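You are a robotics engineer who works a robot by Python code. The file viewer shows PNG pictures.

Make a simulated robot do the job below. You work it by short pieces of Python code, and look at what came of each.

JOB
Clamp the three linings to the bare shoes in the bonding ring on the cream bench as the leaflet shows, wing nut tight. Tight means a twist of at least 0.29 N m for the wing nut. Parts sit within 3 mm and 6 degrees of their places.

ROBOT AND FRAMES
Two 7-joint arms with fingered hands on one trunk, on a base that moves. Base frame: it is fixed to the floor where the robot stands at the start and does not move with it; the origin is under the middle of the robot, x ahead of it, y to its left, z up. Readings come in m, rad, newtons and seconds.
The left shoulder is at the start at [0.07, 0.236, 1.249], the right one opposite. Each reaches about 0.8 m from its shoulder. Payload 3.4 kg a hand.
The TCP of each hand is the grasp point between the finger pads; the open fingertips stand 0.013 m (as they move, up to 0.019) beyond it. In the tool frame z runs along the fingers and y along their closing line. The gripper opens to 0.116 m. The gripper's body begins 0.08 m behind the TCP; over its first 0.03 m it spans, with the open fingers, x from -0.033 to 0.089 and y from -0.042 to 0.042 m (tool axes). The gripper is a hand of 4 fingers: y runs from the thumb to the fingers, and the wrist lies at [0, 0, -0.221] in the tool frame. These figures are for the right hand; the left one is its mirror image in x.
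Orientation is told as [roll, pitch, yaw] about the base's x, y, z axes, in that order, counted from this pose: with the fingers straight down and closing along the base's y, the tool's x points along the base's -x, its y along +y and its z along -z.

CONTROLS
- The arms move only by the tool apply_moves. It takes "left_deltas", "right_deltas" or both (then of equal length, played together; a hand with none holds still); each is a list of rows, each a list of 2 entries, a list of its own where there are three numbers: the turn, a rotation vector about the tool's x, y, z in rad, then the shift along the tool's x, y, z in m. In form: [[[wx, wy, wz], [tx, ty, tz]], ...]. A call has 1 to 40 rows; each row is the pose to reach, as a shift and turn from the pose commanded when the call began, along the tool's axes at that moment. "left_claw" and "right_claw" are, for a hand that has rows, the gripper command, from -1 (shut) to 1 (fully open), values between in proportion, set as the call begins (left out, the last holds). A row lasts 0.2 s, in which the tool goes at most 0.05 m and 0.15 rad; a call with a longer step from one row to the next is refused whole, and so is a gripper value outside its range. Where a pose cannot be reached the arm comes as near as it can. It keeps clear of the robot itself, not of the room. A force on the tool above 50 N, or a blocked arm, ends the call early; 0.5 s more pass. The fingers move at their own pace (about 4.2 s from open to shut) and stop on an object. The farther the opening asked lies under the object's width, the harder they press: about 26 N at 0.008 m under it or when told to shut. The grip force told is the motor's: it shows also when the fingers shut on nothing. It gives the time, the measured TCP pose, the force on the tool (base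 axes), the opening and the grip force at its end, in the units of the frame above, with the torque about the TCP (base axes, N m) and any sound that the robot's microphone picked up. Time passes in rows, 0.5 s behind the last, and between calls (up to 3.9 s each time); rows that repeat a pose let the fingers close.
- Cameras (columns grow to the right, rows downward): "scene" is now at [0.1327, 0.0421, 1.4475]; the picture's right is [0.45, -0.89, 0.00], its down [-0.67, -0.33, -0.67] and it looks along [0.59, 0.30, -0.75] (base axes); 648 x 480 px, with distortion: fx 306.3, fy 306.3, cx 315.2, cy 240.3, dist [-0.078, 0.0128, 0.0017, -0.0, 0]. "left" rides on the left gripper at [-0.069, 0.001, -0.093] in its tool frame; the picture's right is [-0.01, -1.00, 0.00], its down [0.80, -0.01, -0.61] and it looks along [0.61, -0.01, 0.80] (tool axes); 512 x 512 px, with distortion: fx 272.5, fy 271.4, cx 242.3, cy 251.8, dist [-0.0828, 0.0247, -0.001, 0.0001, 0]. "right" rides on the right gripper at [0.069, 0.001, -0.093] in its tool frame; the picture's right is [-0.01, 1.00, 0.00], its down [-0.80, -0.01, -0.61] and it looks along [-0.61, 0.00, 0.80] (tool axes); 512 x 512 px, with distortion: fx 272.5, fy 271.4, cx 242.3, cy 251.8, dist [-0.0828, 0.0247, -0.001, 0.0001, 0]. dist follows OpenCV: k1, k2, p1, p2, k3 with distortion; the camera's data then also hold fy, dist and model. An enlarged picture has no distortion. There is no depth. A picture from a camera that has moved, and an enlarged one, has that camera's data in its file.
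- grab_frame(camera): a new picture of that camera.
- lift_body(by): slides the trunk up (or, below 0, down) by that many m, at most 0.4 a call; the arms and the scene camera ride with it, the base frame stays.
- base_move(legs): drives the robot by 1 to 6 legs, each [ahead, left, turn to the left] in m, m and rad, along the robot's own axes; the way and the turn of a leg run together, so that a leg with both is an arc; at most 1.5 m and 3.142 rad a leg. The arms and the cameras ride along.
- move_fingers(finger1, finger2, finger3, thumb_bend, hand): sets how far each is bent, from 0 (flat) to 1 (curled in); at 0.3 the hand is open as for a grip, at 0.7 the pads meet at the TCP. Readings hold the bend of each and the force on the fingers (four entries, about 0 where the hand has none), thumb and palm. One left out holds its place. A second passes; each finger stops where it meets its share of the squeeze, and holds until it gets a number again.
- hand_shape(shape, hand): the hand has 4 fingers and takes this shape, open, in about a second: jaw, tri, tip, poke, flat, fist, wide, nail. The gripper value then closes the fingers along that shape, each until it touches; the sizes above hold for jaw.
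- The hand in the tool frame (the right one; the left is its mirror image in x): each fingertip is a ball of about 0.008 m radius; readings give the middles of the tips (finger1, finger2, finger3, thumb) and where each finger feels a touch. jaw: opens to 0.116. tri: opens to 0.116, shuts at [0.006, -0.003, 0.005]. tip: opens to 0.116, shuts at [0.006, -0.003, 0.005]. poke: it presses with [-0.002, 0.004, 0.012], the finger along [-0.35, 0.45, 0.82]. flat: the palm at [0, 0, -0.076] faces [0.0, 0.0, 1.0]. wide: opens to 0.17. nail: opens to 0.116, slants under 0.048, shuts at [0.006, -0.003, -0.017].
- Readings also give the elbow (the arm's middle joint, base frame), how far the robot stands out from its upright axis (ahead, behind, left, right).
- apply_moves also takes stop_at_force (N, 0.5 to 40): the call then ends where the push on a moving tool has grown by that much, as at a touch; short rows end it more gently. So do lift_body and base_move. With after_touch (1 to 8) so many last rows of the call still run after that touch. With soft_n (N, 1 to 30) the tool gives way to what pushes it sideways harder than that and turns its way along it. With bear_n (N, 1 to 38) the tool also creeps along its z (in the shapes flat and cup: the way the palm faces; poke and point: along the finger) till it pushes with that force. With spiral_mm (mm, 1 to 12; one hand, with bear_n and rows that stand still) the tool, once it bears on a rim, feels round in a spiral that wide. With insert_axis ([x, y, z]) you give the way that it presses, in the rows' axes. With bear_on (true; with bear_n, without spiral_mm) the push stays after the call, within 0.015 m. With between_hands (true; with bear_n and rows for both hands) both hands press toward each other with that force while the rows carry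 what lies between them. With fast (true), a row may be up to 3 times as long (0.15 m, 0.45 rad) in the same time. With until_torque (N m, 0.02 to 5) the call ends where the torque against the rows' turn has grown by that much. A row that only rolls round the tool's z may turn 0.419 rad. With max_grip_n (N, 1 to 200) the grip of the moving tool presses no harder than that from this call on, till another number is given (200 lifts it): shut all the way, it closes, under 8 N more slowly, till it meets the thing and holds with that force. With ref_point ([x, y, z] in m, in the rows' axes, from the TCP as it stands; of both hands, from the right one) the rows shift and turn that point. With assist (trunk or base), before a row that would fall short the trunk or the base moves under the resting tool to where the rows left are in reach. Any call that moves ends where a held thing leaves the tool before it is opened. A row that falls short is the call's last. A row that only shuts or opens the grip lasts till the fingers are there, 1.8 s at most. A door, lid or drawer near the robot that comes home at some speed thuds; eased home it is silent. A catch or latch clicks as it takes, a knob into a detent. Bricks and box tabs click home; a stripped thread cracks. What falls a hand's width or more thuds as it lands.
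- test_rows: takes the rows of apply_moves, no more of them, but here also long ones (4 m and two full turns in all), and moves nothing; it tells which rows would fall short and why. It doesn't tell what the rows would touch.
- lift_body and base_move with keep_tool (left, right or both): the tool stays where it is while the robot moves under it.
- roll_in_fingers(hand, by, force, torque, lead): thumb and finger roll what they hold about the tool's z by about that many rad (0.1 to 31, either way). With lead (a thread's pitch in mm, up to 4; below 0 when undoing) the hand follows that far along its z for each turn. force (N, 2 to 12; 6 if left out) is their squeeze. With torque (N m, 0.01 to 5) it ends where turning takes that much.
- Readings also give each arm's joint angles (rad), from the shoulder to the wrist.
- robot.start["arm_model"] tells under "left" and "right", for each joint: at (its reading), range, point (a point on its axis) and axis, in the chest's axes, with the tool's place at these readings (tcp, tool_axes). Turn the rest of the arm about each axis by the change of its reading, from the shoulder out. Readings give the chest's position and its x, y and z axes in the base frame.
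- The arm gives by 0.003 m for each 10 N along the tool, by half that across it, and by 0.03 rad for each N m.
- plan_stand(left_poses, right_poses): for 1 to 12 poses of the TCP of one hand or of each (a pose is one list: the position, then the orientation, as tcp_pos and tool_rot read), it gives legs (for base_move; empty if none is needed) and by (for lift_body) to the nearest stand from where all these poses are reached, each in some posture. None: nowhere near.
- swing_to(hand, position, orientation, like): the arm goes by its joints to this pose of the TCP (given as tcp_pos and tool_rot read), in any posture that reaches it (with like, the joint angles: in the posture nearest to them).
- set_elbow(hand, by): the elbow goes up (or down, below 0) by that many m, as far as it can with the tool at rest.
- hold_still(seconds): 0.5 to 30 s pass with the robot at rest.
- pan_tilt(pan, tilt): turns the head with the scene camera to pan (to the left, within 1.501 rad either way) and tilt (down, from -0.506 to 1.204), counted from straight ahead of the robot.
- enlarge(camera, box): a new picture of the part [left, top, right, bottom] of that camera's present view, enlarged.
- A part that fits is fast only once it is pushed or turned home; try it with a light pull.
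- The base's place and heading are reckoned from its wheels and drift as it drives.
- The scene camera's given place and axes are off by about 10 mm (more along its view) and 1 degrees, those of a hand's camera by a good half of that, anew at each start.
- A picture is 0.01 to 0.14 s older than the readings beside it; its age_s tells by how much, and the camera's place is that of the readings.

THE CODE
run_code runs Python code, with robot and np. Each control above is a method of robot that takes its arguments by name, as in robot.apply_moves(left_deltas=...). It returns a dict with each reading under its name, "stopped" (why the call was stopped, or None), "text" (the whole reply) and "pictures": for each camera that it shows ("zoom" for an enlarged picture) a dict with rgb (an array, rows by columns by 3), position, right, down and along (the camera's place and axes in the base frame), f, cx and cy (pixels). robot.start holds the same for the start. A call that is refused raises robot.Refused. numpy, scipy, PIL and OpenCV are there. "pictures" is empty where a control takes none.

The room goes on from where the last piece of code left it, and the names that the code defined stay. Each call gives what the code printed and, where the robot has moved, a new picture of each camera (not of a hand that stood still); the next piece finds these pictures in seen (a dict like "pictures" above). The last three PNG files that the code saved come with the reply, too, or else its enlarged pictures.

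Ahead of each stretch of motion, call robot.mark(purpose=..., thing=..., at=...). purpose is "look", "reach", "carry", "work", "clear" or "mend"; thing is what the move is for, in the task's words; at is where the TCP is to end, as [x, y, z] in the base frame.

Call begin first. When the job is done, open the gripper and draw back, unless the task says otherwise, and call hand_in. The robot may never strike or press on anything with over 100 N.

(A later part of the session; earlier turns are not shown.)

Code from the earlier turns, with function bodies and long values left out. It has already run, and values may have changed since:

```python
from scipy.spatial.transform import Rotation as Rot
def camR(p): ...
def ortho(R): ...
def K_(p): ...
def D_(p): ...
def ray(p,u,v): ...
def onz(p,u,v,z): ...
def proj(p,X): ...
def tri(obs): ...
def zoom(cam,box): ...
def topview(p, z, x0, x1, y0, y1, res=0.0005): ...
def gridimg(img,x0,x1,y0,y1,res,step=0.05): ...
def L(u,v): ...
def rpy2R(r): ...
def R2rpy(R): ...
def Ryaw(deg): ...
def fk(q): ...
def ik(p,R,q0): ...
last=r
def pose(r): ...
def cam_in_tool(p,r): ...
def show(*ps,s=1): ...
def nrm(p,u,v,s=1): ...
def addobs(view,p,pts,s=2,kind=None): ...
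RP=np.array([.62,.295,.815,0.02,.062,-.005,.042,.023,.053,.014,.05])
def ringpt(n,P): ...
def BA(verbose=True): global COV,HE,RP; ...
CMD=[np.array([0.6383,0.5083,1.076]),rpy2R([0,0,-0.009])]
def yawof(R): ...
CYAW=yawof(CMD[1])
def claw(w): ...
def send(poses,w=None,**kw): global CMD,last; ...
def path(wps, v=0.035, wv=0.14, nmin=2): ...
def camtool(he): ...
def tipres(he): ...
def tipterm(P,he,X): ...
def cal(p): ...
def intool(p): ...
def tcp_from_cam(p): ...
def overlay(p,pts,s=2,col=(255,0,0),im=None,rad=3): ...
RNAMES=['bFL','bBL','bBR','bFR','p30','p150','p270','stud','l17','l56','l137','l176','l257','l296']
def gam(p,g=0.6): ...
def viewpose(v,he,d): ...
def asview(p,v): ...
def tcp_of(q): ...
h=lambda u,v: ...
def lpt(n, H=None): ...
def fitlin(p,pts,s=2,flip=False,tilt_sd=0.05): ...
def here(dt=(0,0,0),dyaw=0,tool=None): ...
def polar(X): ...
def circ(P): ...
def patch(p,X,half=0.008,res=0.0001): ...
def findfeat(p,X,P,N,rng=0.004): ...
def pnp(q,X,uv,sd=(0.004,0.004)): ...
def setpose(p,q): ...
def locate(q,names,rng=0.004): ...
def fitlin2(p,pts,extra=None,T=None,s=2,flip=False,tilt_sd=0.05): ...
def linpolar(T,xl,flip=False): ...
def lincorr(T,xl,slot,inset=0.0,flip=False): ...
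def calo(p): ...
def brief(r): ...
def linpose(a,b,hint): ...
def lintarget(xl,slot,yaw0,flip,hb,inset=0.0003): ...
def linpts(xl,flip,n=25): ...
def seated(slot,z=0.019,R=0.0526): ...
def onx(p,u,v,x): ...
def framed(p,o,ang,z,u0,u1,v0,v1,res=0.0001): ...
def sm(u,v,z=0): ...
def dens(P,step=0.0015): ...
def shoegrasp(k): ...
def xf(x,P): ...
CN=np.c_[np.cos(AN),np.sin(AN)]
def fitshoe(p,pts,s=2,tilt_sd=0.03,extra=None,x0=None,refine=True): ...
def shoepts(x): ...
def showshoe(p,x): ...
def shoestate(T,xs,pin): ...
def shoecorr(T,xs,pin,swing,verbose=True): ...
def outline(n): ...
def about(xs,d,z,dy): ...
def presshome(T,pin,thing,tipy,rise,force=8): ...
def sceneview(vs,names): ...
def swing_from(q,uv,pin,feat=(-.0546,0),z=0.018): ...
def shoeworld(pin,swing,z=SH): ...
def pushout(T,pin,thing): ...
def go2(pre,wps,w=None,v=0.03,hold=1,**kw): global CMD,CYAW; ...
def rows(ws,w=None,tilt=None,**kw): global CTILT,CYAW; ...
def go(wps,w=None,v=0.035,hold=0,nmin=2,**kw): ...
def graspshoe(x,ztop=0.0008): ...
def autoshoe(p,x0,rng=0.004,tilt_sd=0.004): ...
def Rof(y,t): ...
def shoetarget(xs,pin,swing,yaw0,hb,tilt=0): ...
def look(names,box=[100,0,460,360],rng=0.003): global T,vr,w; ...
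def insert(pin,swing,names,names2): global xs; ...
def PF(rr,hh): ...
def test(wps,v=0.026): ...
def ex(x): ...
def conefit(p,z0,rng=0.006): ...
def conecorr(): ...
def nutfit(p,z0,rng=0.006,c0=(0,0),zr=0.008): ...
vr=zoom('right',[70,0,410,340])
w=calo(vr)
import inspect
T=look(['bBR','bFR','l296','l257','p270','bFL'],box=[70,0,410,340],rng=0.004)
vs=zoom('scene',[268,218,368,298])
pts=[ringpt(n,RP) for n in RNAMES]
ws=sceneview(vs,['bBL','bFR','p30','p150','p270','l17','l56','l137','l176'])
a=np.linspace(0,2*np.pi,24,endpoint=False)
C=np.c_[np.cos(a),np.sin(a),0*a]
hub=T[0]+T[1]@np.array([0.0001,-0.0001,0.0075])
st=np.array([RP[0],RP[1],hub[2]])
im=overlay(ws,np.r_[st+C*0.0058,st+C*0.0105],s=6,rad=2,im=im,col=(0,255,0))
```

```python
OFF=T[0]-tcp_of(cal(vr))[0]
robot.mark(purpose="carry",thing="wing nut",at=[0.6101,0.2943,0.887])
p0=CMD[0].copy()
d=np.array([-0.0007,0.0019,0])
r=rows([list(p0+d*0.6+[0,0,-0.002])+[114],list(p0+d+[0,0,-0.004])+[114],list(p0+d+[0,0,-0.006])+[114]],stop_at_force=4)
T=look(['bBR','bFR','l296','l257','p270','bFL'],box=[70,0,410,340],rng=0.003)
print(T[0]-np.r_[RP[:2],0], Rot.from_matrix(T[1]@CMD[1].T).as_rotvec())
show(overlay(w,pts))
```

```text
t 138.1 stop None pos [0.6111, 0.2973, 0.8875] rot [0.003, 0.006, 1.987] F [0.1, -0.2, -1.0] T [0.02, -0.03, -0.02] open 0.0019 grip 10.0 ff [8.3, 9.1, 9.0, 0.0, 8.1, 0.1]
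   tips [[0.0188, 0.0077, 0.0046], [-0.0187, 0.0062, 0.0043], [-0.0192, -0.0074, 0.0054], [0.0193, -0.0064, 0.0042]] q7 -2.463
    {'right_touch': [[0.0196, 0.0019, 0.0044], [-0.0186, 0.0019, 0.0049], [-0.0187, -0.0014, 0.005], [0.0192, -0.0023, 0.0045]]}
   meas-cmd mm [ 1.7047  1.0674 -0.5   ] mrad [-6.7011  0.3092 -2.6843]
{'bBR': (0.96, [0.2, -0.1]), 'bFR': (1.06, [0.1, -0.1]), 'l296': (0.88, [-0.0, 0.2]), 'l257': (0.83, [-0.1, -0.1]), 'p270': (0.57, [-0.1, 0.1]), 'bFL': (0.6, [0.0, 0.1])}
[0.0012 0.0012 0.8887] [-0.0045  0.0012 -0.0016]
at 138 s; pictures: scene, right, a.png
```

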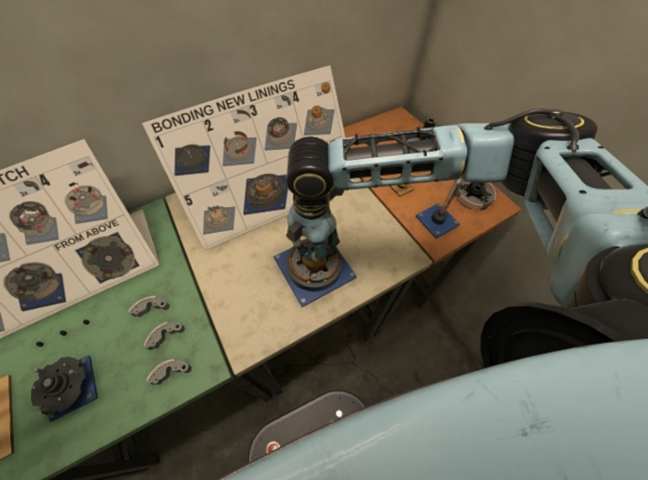

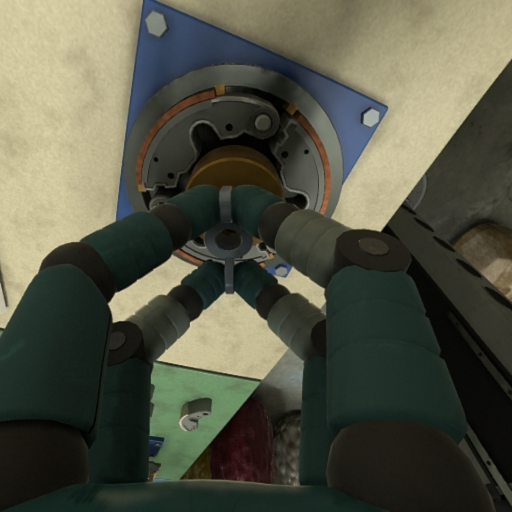

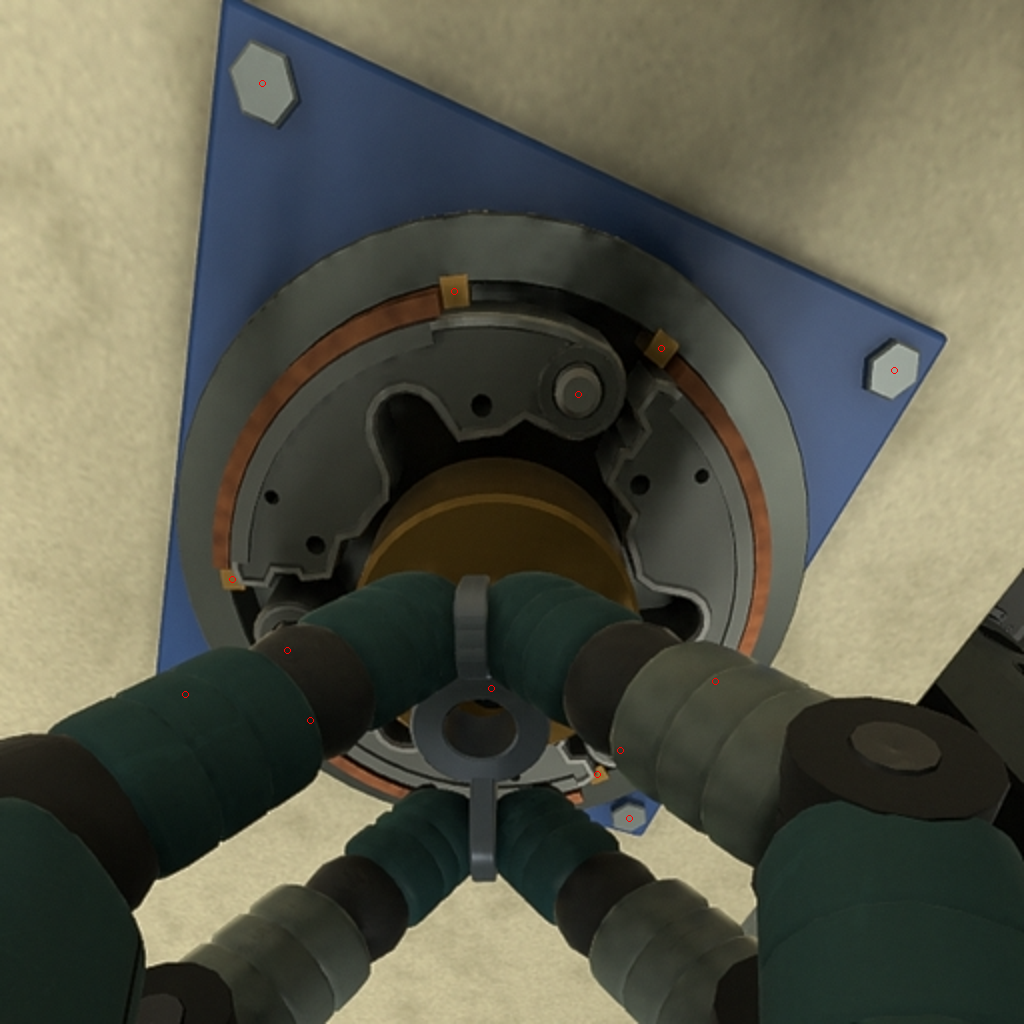

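```python
p0=CMD[0].copy()
d=np.array([-0.0010,-0.0008,0])
r=rows([list(p0+d+[0,0,-0.0002])+[114]]+[list(p0+d+[0,0,-0.001*k])+[114] for k in range(1,7)],stop_at_force=3)
XY=(p0+d)[:2]
T=look(['bBR','bFR','l296','l257','p270','bFL'],box=[70,0,410,340],rng=0.003)
print(T[0]-np.r_[RP[:2],0], Rot.from_matrix(T[1]@CMD[1].T).as_rotvec())
pz=zoom('right',[140,150,320,330]); print(nutfit(pz,0.0075,rng=0.003))
show(overlay(w,pts),gam(pz))
```

```text
t 139.9 stop None pos [0.6102, 0.2968, 0.8815] rot [0.003, 0.004, 1.987] F [0.0, 0.1, -0.4] T [0.02, 0.04, 0.0] open 0.002 grip 9.6 ff [8.3, 9.2, 9.2, 0.1, 8.3, 0.1]
   tips [[0.0188, 0.0077, 0.0046], [-0.0187, 0.0062, 0.0043], [-0.0192, -0.0074, 0.0054], [0.0193, -0.0064, 0.0042]] q7 -2.464
    {'right_touch': [[0.0185, 0.0015, 0.0037], [-0.0185, 0.0023, 0.0046], [-0.0188, -0.0022, 0.0043], [0.0188, -0.0022, 0.0031]]}
   meas-cmd mm [ 1.8047  1.3674 -0.5   ] mrad [-4.8729  1.1202 -2.6813]
{'bBR': (0.96, [0.1, -0.0]), 'bFR': (1.06, [-0.2, -0.0]), 'l296': (0.76, [0.0, -0.0]), 'l257': (0.74, [0.1, -0.1]), 'p270': (0.56, [-0.1, 0.1]), 'bFL': (0.49, [0.2, 0.2])}
[-0.0004 -0.      0.8824] [-0.005   0.0018 -0.0011]
(array([ 0.0001, -0.0001,  0.0075]), np.float64(0.5673751142377292))
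at 140 s; pictures: scene, right, a.png, b.png
```

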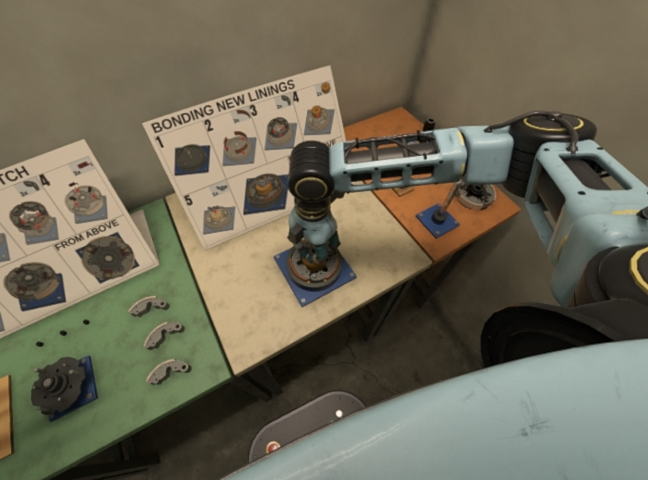

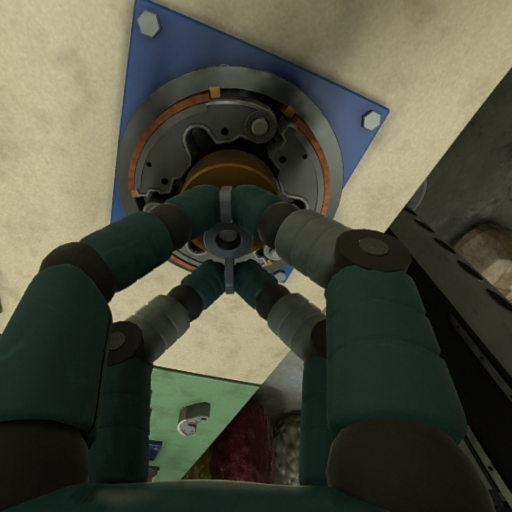

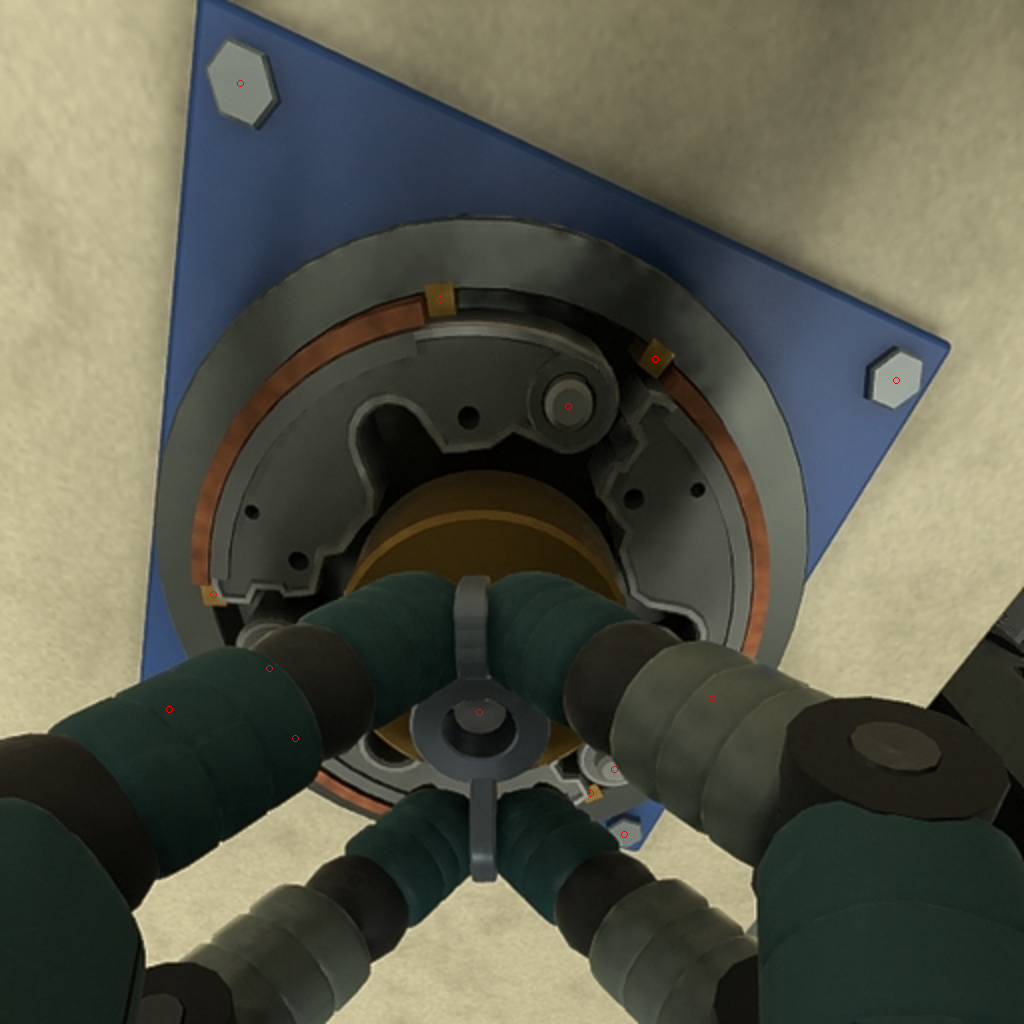

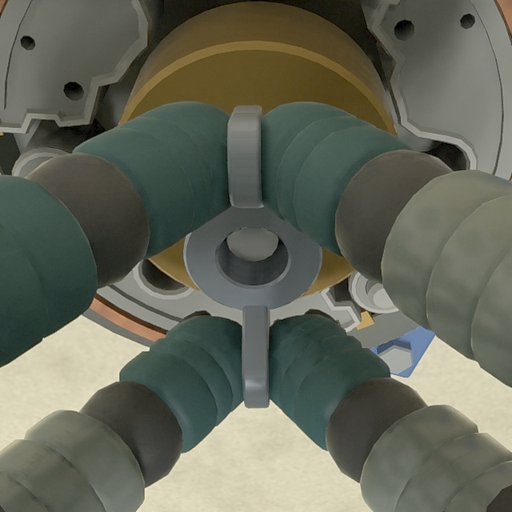

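```python
p0=CMD[0].copy()
r=rows([list(p0+[0.0002,0,-0.001*k])+[114] for k in range(1,11)],stop_at_force=3)
XY=(p0+[0.0002,0,0])[:2]
T=look(['bBR','bFR','l296','l257','p270','bFL'],box=[70,0,410,340],rng=0.003)
print(T[0]-np.r_[RP[:2],0], Rot.from_matrix(T[1]@CMD[1].T).as_rotvec())
pz=zoom('right',[140,150,320,330]); print(nutfit(pz,0.0075,rng=0.003))
show(overlay(w,pts),gam(pz)); print(r['text'][-600:])
```

```text
CMD reset
t 141.5 stop stopped in row 6 (right hand): the force on the tool changed by as much as was asked; the commanded pose now lies on the row's line, as far along as the tool got pos [0.6091, 0.2964, 0.8793] rot [0.002, 0.002, 1.988] F [1.7, 0.7, -3.1] T [0.08, 0.02, -0.02] open 0.002 grip 9.7 ff [7.5, 9.4, 10.1, 0.0, 8.1, 0.0]
   tips [[0.0188, 0.0077, 0.0046], [-0.0187, 0.0062, 0.0043], [-0.0195, -0.0068, 0.004], [0.0193, -0.0064, 0.0042]] q7 -2.466
    {'right_touch': [[0.019, 0.002, 0.0045], [-0.0195, 0.0022, 0.0044], [-0.0191, -0.0023, 0.0041], [0.0194, -0.002, 0.0039]]}
   meas-cmd mm [0. 0. 0.] mrad [-2.6397  1.0158 -1.6773]
{'bBR': (0.95, [0.0, 0.3]), 'bFR': (1.04, [0.0, -0.2]), 'l296': (0.78, [-0.1, -0.2]), 'l257': (0.69, [0.4, -0.2]), 'p270': (0.58, [-0.1, 0.2]), 'bFL': (0.49, [-0.4, 0.1])}
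[-0.0003  0.0003  0.8787] [-0.0022  0.0027 -0.0018]
(array([-0.    , -0.0001,  0.0075]), np.float64(0.6700866430461536))
59, 0.838, -1.557, 1.906, 1.21, -1.391, -2.466]
right_elbow: [0.4487, 0.0451, 1.1655]
right joints allow a turn about the tool's z of: [5.934, -0.524]
trunk travel left (down, up): [-0.754, 0.186]
robot x, y, heading: [0.1929, 0.4675, -0.01]
stands out: [0.475, 0.263, 0.569, 0.482]
chest position: [0.1975, 0.469, 1.2471]
chest axes: [[1.0, -0.0097, -0.0025], [0.0097, 1.0, -0.0006], [0.0025, 0.0005, 1.0]]
head pan, tilt: [-0.45, 1.002]
stopped in row 6 (right hand): the force on the tool changed by as much as was asked; the commanded pose now lies on the row's line, as far along as the tool got
at 141 s; pictures: scene, right, a.png, b.png
```

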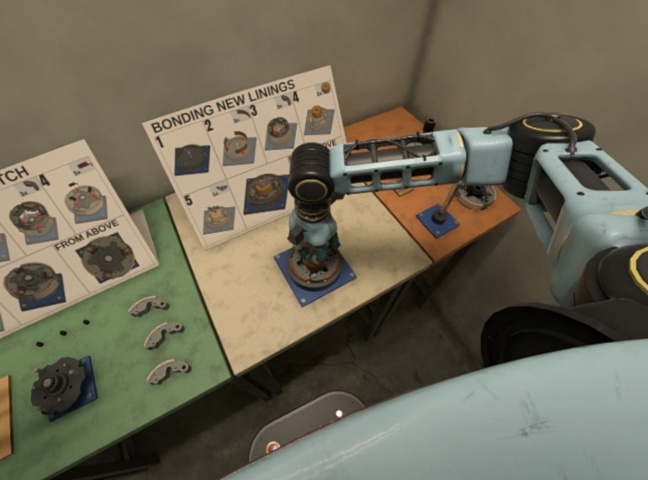

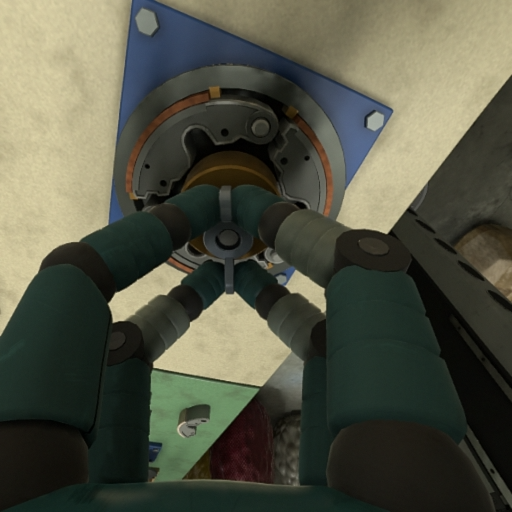

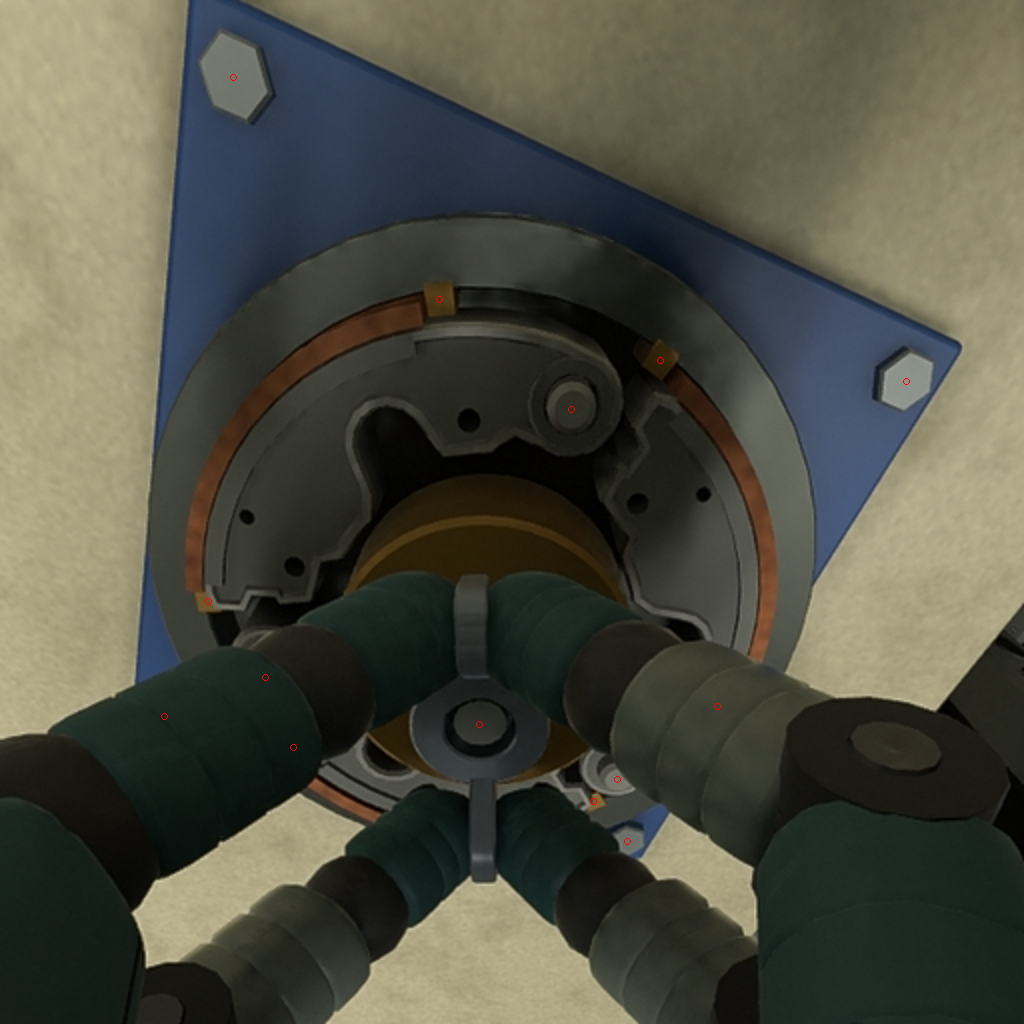

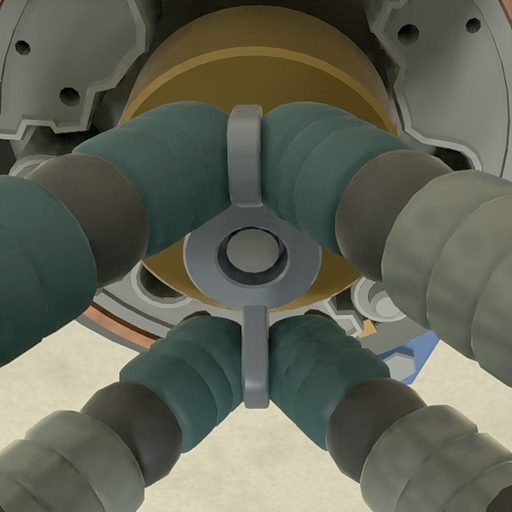

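```python
def rollrows(a,step=0.41):
    n=int(np.ceil(abs(a)/step)); return [[[0,0,a*(k+1)/n],[0,0,0]] for k in range(n)]
def raw(rws,**kw):
    global last,CMD,CYAW
    r=robot.apply_moves(right_deltas=rws,**kw); last=r; brief(r)
    t,R=pose(r); CYAW=yawof(R); CMD=[t,Ryaw(CYAW)]
    print('   allow',r["right joints allow a turn about the tool's z of"],'yaw',CYAW); return r
tr=robot.test_rows(right_deltas=rollrows(5.7)); print(tr['text'])
```

```text
every row is in reach
right fingertips at the last pose, as now bent (base frame): [[0.621, 0.279, 0.875], [0.59, 0.3, 0.875], [0.597, 0.312, 0.874], [0.629, 0.292, 0.875]]
at 141 s; pictures: scene
```

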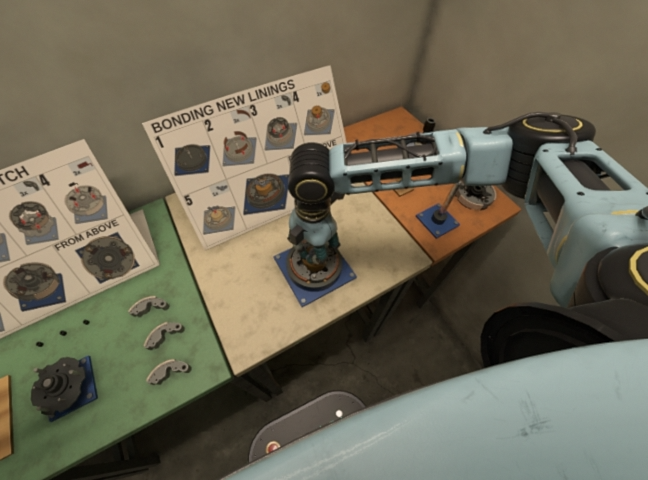

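```python
print(robot.test_rows(right_deltas=rollrows(5.82))['text'])
robot.mark(purpose="work",thing="wing nut",at=[0.6091,0.2964,0.877])
r=raw(rollrows(5.82,0.39),bear_n=2,until_torque=0.2)
vr=zoom('right',[70,0,410,340]); vs=zoom('scene',[268,218,368,298])
pz=zoom('right',[140,150,320,330]); print(nutfit(pz,0.0075,rng=0.003))
show(overlay(calo(vr),pts),gam(pz),gam(vs))
```

```text
every row is in reach
right fingertips at the last pose, as now bent (base frame): [[0.619, 0.278, 0.875], [0.59, 0.303, 0.874], [0.599, 0.314, 0.874], [0.629, 0.289, 0.875]]
t 145.1 stop None pos [0.6105, 0.2972, 0.8773] rot [0.002, -0.004, 2.448] F [1.5, -0.9, 0.3] T [0.05, 0.04, 0.03] open 0.002 grip 9.6 ff [7.6, 10.6, 9.9, 0.0, 9.2, 0.0]
   tips [[0.0188, 0.0077, 0.0046], [-0.0193, 0.0072, 0.0051], [-0.0195, -0.0068, 0.004], [0.0193, -0.0064, 0.0042]] q7 3.033
    {'right_touch': [[0.0196, 0.0018, 0.004], [-0.0195, 0.0018, 0.0053], [-0.0198, -0.0023, 0.0048], [0.0195, -0.002, 0.0039]]}
   allow [0.175, -6.283] yaw 140.26006824802553
(array([0.0008, 0.0005, 0.0075]), np.float64(0.5215654163105172))
at 145 s; pictures: scene, right, a.png, b.png, c.png
```

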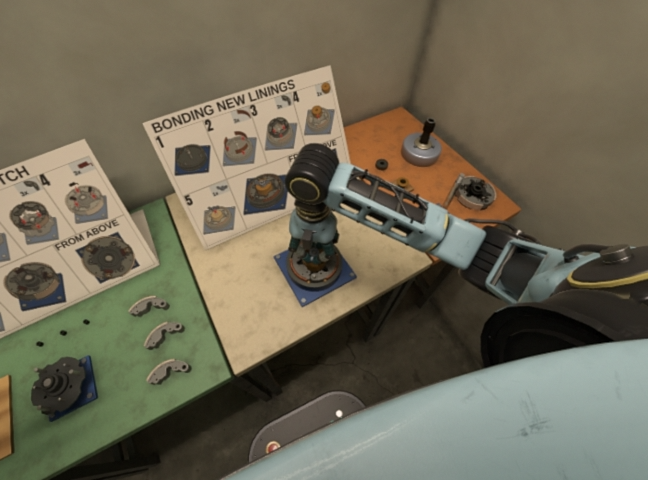

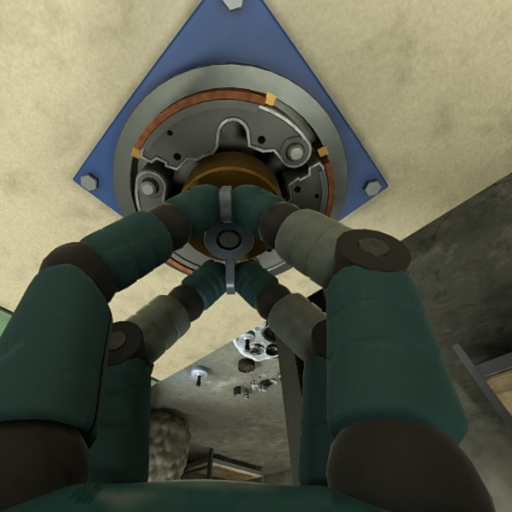

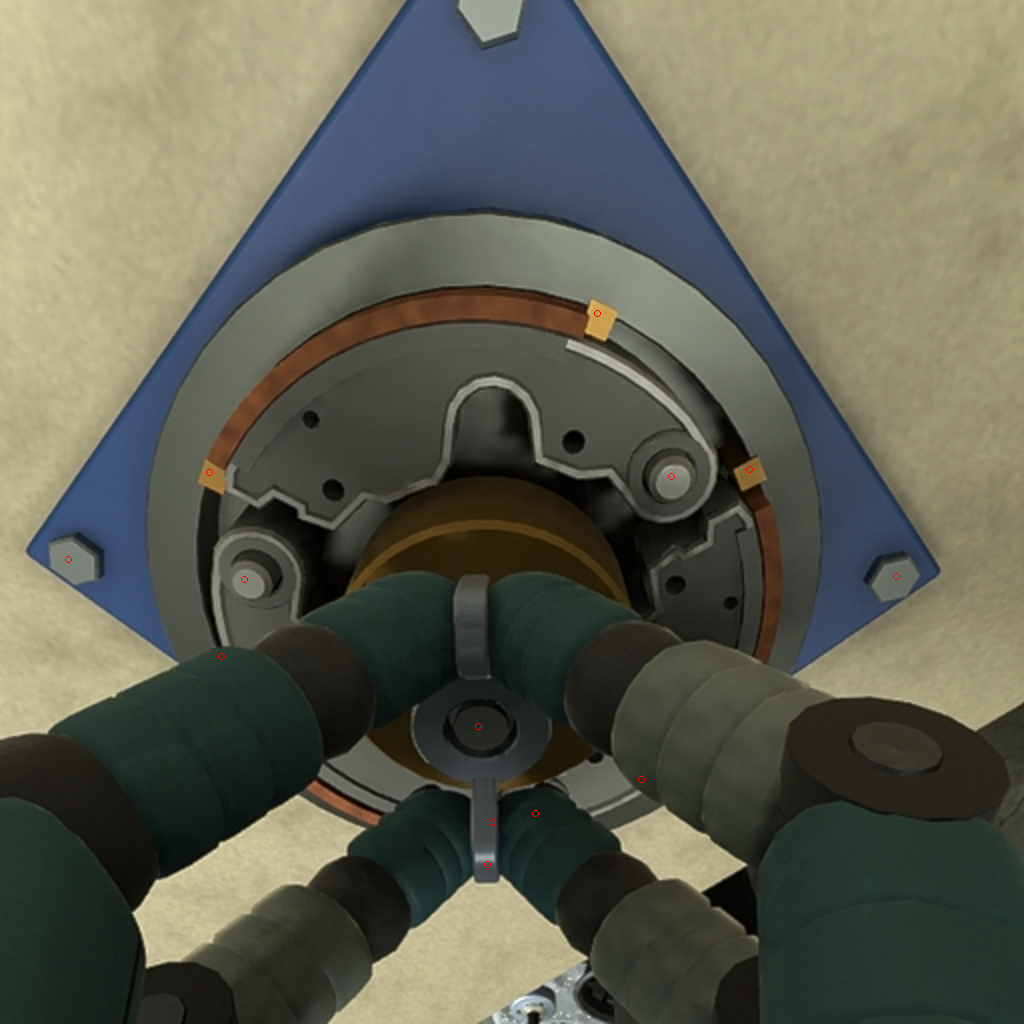

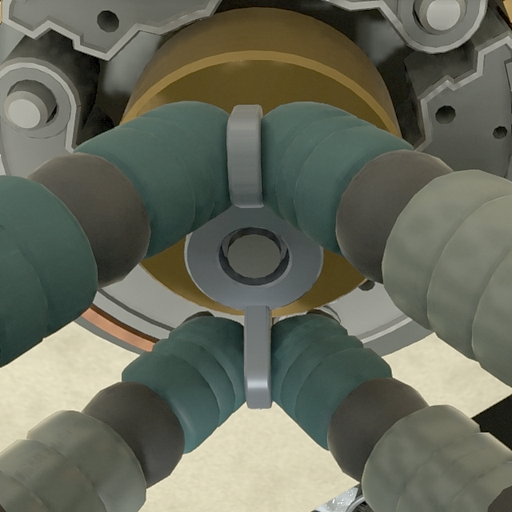

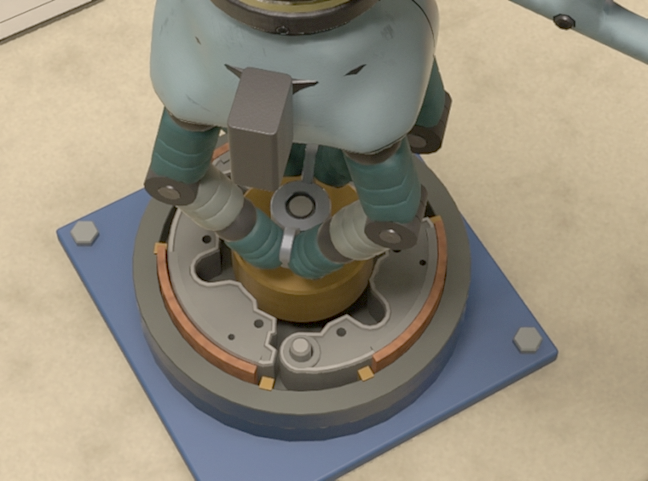

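```python
print(last['right_elbow'],last['right_joint angles'],last['chest position'])
T=look(['bBL','bFR','l296','l257','p270','p30','l17'],box=[60,0,400,340],rng=0.003)
print(T[0]-np.r_[RP[:2],0], Rot.from_matrix(T[1]@CMD[1].T).as_rotvec())
ws=sceneview(vs,['bBL','bFR','p150','l56','l137','l176'])
def nutz(ws):
    best=[]
    for z in np.arange(0.863,0.874,0.00025):
        F,s=findfeat(ws,np.r_[RP[:2],z],CN*0.0105,CN,0.0001); best.append((s,z))
    return sorted(best)[-3:]
print(nutz(ws))
zz=nutz(ws)[-1][1]
st=np.array([RP[0],RP[1],zz])
im=overlay(ws,np.r_[st+C*0.0058,st+C*0.0105,ringpt('stud',RP)+C*0.0038],s=6,rad=2,col=(0,255,0))
show(im.crop((230*6,140*6,370*6,280*6)))
print(robot.start['arm_model']['right'])
```

```text
[0.3826, 0.1011, 1.036] [0.428, 0.553, -0.675, 1.902, 0.721, -1.85, 3.033] [0.1968, 0.4704, 1.2478]
{'bBL': (0.78, [0.0, -0.1]), 'bFR': (0.76, [-0.1, -0.1]), 'l296': (0.87, [0.1, -0.3]), 'l257': (1.07, [0.4, 0.0]), 'p270': (1.0, [-0.5, 0.1]), 'p30': (0.85, [-0.2, -0.0]), 'l17': (0.76, [0.3, 0.2])}
[-0.0004  0.0003  0.8769] [0.0012 0.004  0.0013]
{'bBL': (0.64, [-0.0, 0.1]), 'bFR': (0.6, [0.0, 0.1]), 'p150': (0.79, [-0.1, -0.1]), 'l56': (0.67, [0.2, -0.1]), 'l137': (0.98, [-0.1, 0.0]), 'l176': (0.95, [0.1, -0.1])}
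[(np.float64(0.41438891506730885), np.float64(0.8699999999999992)), (np.float64(0.4198733710663686), np.float64(0.8702499999999992)), (np.float64(0.4203353912907379), np.float64(0.8704999999999992))]
{'at': [1.2596, 0.01885, -1.05697, 1.46538, 1.16728, -2.01254, -0.29967], 'range': [[-1.15192, 2.96706], [-0.40143, 2.56563], [-2.56563, 2.56563], [0.03491, 2.51327], [-2.86234, 2.86234], [-2.00713, 2.00713], [-3.00197, 3.00197]], 'point': [[0.0672, -0.1712, 0.0], [0.0672, -0.2381, -0.0001], [0.1453, -0.2396, -0.0251], [0.3324, -0.2182, -0.07], [0.3847, -0.1375, -0.0383], [0.4393, 0.0406, 0.0505], [0.4395, 0.0407, -0.0045]], 'axis': [[0.0, -1.0, -0.0016], [-0.3041, 0.0016, -0.9526], [0.9525, -0.0184, -0.3041], [0.256, -0.4928, 0.8317], [0.2644, 0.8632, 0.4301], [0.9557, -0.2945, 0.0034], [0.0041, 0.0017, -1.0]], 'slides': [False, False, False, False, False, False, False], 'tcp': [0.4402, 0.041, -0.171], 'tool_axes': [[-1.0, -0.0008, -0.0041], [-0.0008, 1.0, 0.0017], [0.0041, 0.0017, -1.0]]}
at 145 s; pictures: a.png
```

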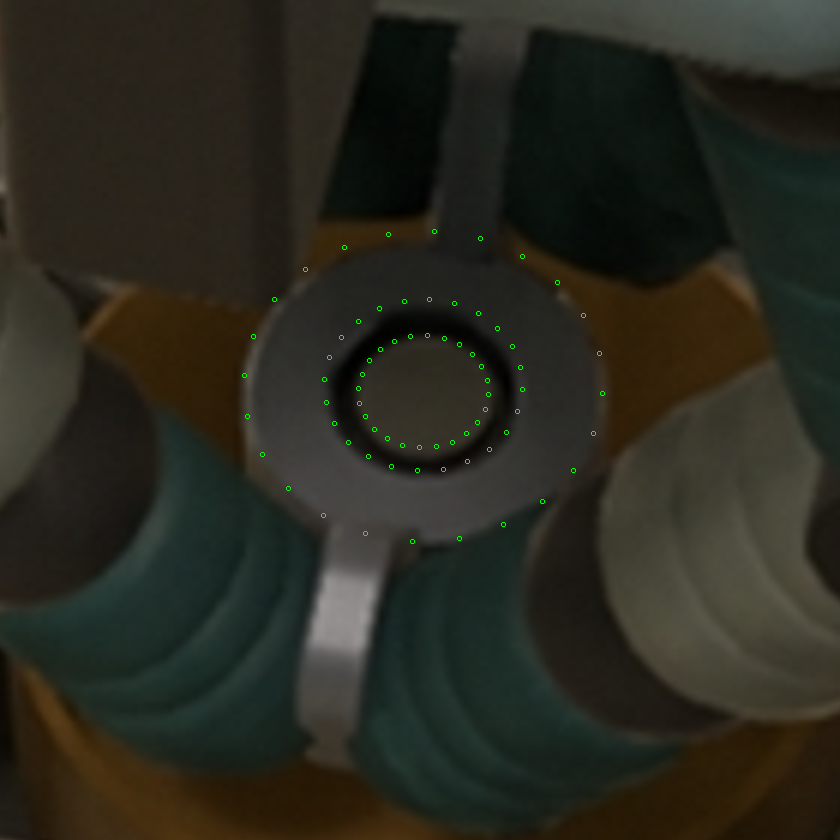

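```python
def backrows(a,lift=0.026,end=(0,0,0)):
    R=[[[0,0,0],[0,0,0]],[[0,0,0],[0,0,-lift*0.55]],[[0,0,-0.1],[0,0,-lift]]]
    rem=a-0.1-0.06; n=int(np.ceil(rem/0.415))
    R+=[[[0,0,-0.1-rem*(k+1)/n],[0,0,-lift]] for k in range(n)]
    R+=[[[0,0,-a],[end[0],end[1],-lift*0.8]],[[0,0,-a],[end[0],end[1],-lift*0.3]],[[0,0,-a],list(end)]]
    return R
BR=backrows(2*np.pi)
tr=robot.test_rows(right_deltas=BR); print(tr['text'])
if tr['text'].startswith('every row'):
    robot.mark(purpose="reach",thing="wing nut",at=[0.6105,0.2972,0.8773])
    r=raw(BR,right_claw=claw(0.02))
    print(last['right_elbow'],last['right_joint angles'])
    T=look(['bBL','bFR','l296','l257','p270','p30','l17'],box=[60,0,400,340],rng=0.003)
    print(T[0]-np.r_[RP[:2],0], Rot.from_matrix(T[1]@CMD[1].T).as_rotvec())
    vs=zoom('scene',[268,218,368,298]); pz=zoom('right',[140,150,320,330])
    show(overlay(w,pts),gam(pz),gam(vs))
```

```text
every row is in reach
right fingertips at the last pose, as now bent (base frame): [[0.618, 0.278, 0.872], [0.589, 0.302, 0.871], [0.599, 0.314, 0.872], [0.628, 0.29, 0.872]]
t 150.4 stop None pos [0.6081, 0.2977, 0.8752] rot [0.005, 0.002, 2.455] F [0.1, -0.2, 0.3] T [0.03, 0.03, 0.01] open 0.0181 grip 0.0 ff [0.0, 0.0, 0.1, 0.0, 0.1, 0.0]
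   tips [[0.0191, 0.0181, 0.0051], [-0.0186, 0.0181, 0.0059], [-0.0192, -0.0179, 0.005], [0.0187, -0.0185, 0.0052]] q7 -2.955
   allow [6.283, 0.0] yaw 140.66113870461712
[0.4385, 0.0483, 1.1489] [1.054, 0.827, -1.445, 1.902, 1.155, -1.445, -2.955]
{'bBL': (0.76, [-0.0, -0.1]), 'bFR': (0.84, [-0.0, -0.1]), 'l296': (0.8, [-0.2, -0.2]), 'l257': (0.7, [0.2, 0.2]), 'p270': (0.57, [-0.1, 0.0]), 'p30': (0.81, [0.0, 0.1]), 'l17': (0.76, [0.1, 0.1])}
[-0.0008  0.0016  0.875 ] [-0.0053  0.0018  0.0009]
at 150 s; pictures: scene, right, a.png, b.png, c.png
```

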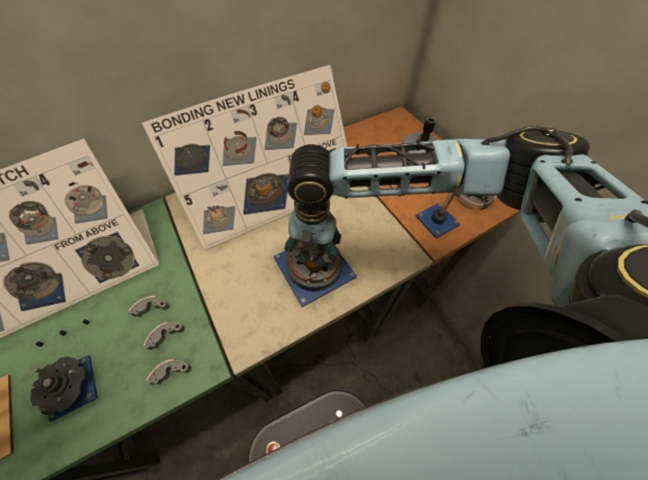

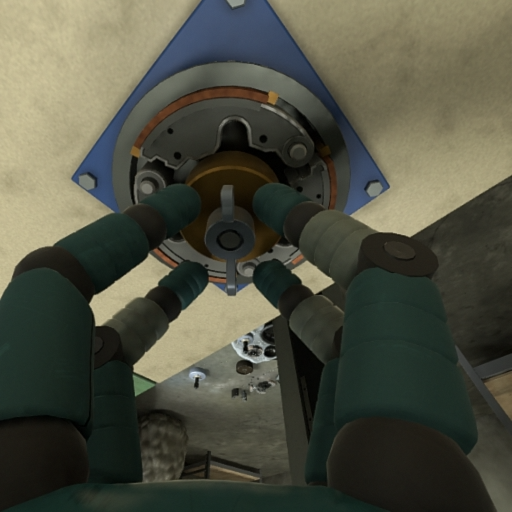

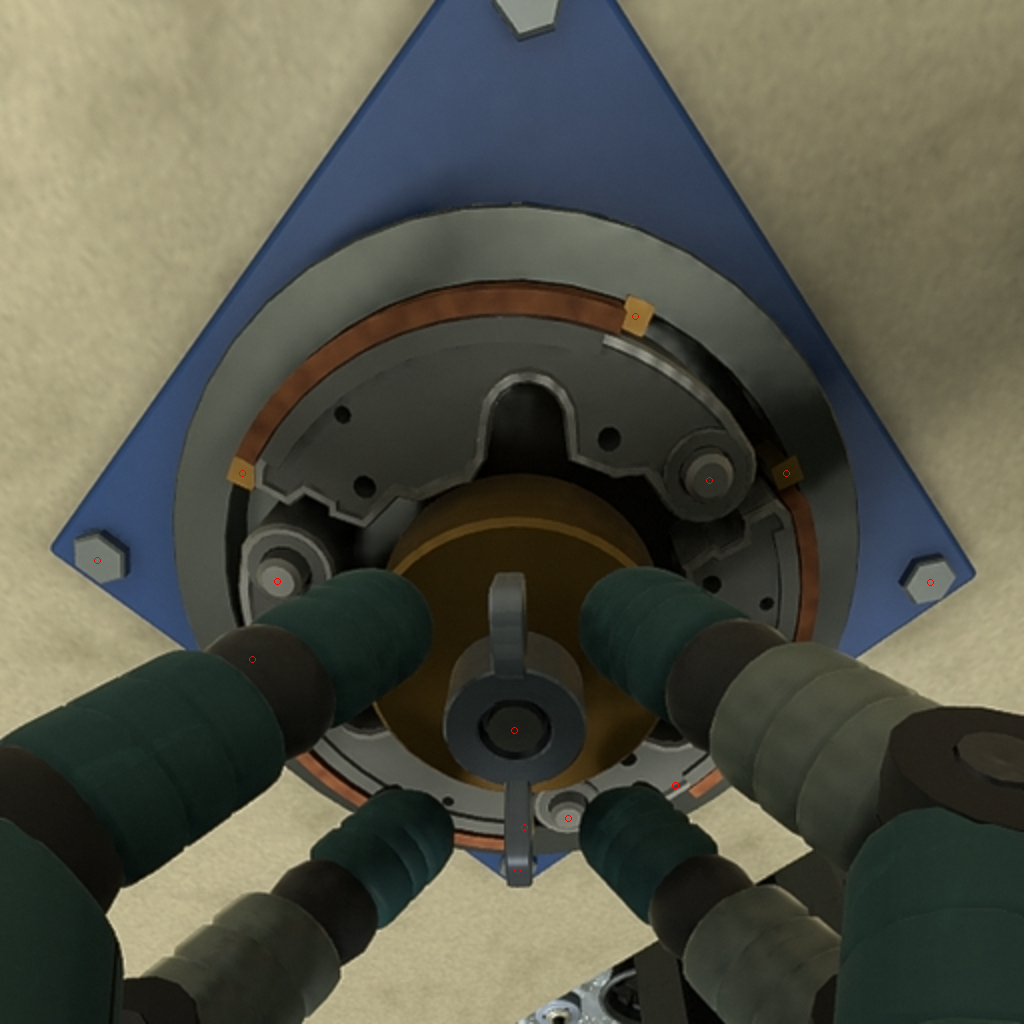

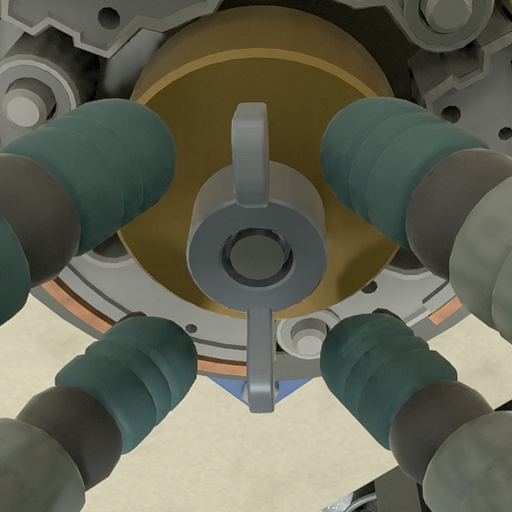

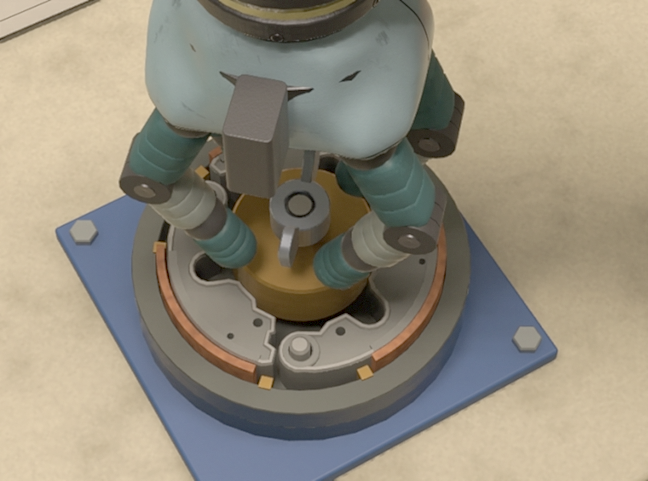

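```python
def shutrows(d,n=3):
    dt=(CMD[1].T@np.array(d)).tolist(); return [[[0,0,0],dt]]*n
robot.mark(purpose="work",thing="wing nut",at=[0.6091,0.2964,0.874])
r=raw(shutrows([0.0005,-0.001,0.0005],4),right_claw=-1,max_grip_n=10)
RR=rollrows(2*np.pi,0.40)
tr=robot.test_rows(right_deltas=RR); print(tr['text'])
if tr['text'].startswith('every row') and min(np.array(r['right_finger forces'])[[0,1,2,4]])>3:
    r=raw(RR,bear_n=2,until_torque=0.2)
T=look(['bBL','bFR','l296','l257','p270','p30','l17'],box=[60,0,400,340],rng=0.003)
print(T[0]-np.r_[RP[:2],0], Rot.from_matrix(T[1]@CMD[1].T).as_rotvec())
vs=zoom('scene',[268,218,368,298]); pz=zoom('right',[140,150,320,330])
show(overlay(w,pts),gam(pz),gam(vs))
```

```text
t 151.7 stop None pos [0.6093, 0.2972, 0.876] rot [0.003, 0.002, 2.455] F [0.45, 0.33, 0.22] T [-0.02, 0.02, 0.02] open 0.0 grip 10.1 ff [7.2, 6.0, 5.6, 0.0, 8.5, 0.1]
   tips [[0.0185, 0.0078, 0.0046], [-0.0187, 0.0074, 0.0037], [-0.0181, -0.0074, 0.0038], [0.0187, -0.0066, 0.0048]] q7 -2.957
    {'right_touch': [[0.0188, 0.0023, 0.0056], [-0.0194, 0.0022, 0.004], [-0.0187, -0.0013, 0.0055], [0.019, -0.0021, 0.0049]]}
   allow [6.283, 0.0] yaw 140.66113870461712
every row is in reach
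right fingertips at the last pose, as now bent (base frame): [[0.619, 0.277, 0.871], [0.59, 0.301, 0.872], [0.599, 0.313, 0.872], [0.628, 0.289, 0.871]]
t 155.5 stop None pos [0.6091, 0.2961, 0.8747] rot [-0.001, 0.0, 2.456] F [0.9, 0.9, 1.2] T [-0.05, -0.05, 0.06] open 0.0 grip 9.8 ff [10.3, 8.8, 8.1, 0.1, 12.0, 0.0]
   tips [[0.0185, 0.0078, 0.0046], [-0.0187, 0.0074, 0.0037], [-0.0181, -0.0074, 0.0038], [0.0187, -0.0066, 0.0048]] q7 2.838
    {'right_touch': [[0.019, 0.0023, 0.006], [-0.0185, 0.0034, 0.0038], [-0.0191, -0.0012, 0.0034], [0.0197, -0.0023, 0.0052]]}
   allow [0.175, -6.283] yaw 140.71843448413017
{'bBL': (0.79, [-0.0, -0.1]), 'bFR': (0.82, [-0.0, 0.1]), 'l296': (0.86, [-0.0, -0.1]), 'l257': (1.15, [0.3, 0.0]), 'p270': (0.98, [-0.3, -0.1]), 'p30': (0.81, [-0.0, 0.1]), 'l17': (0.83, [0.2, 0.1])}
[-0.0002  0.0004  0.874 ] [0.0005 0.0002 0.002 ]
at 155 s; pictures: scene, right, a.png, b.png, c.png
```

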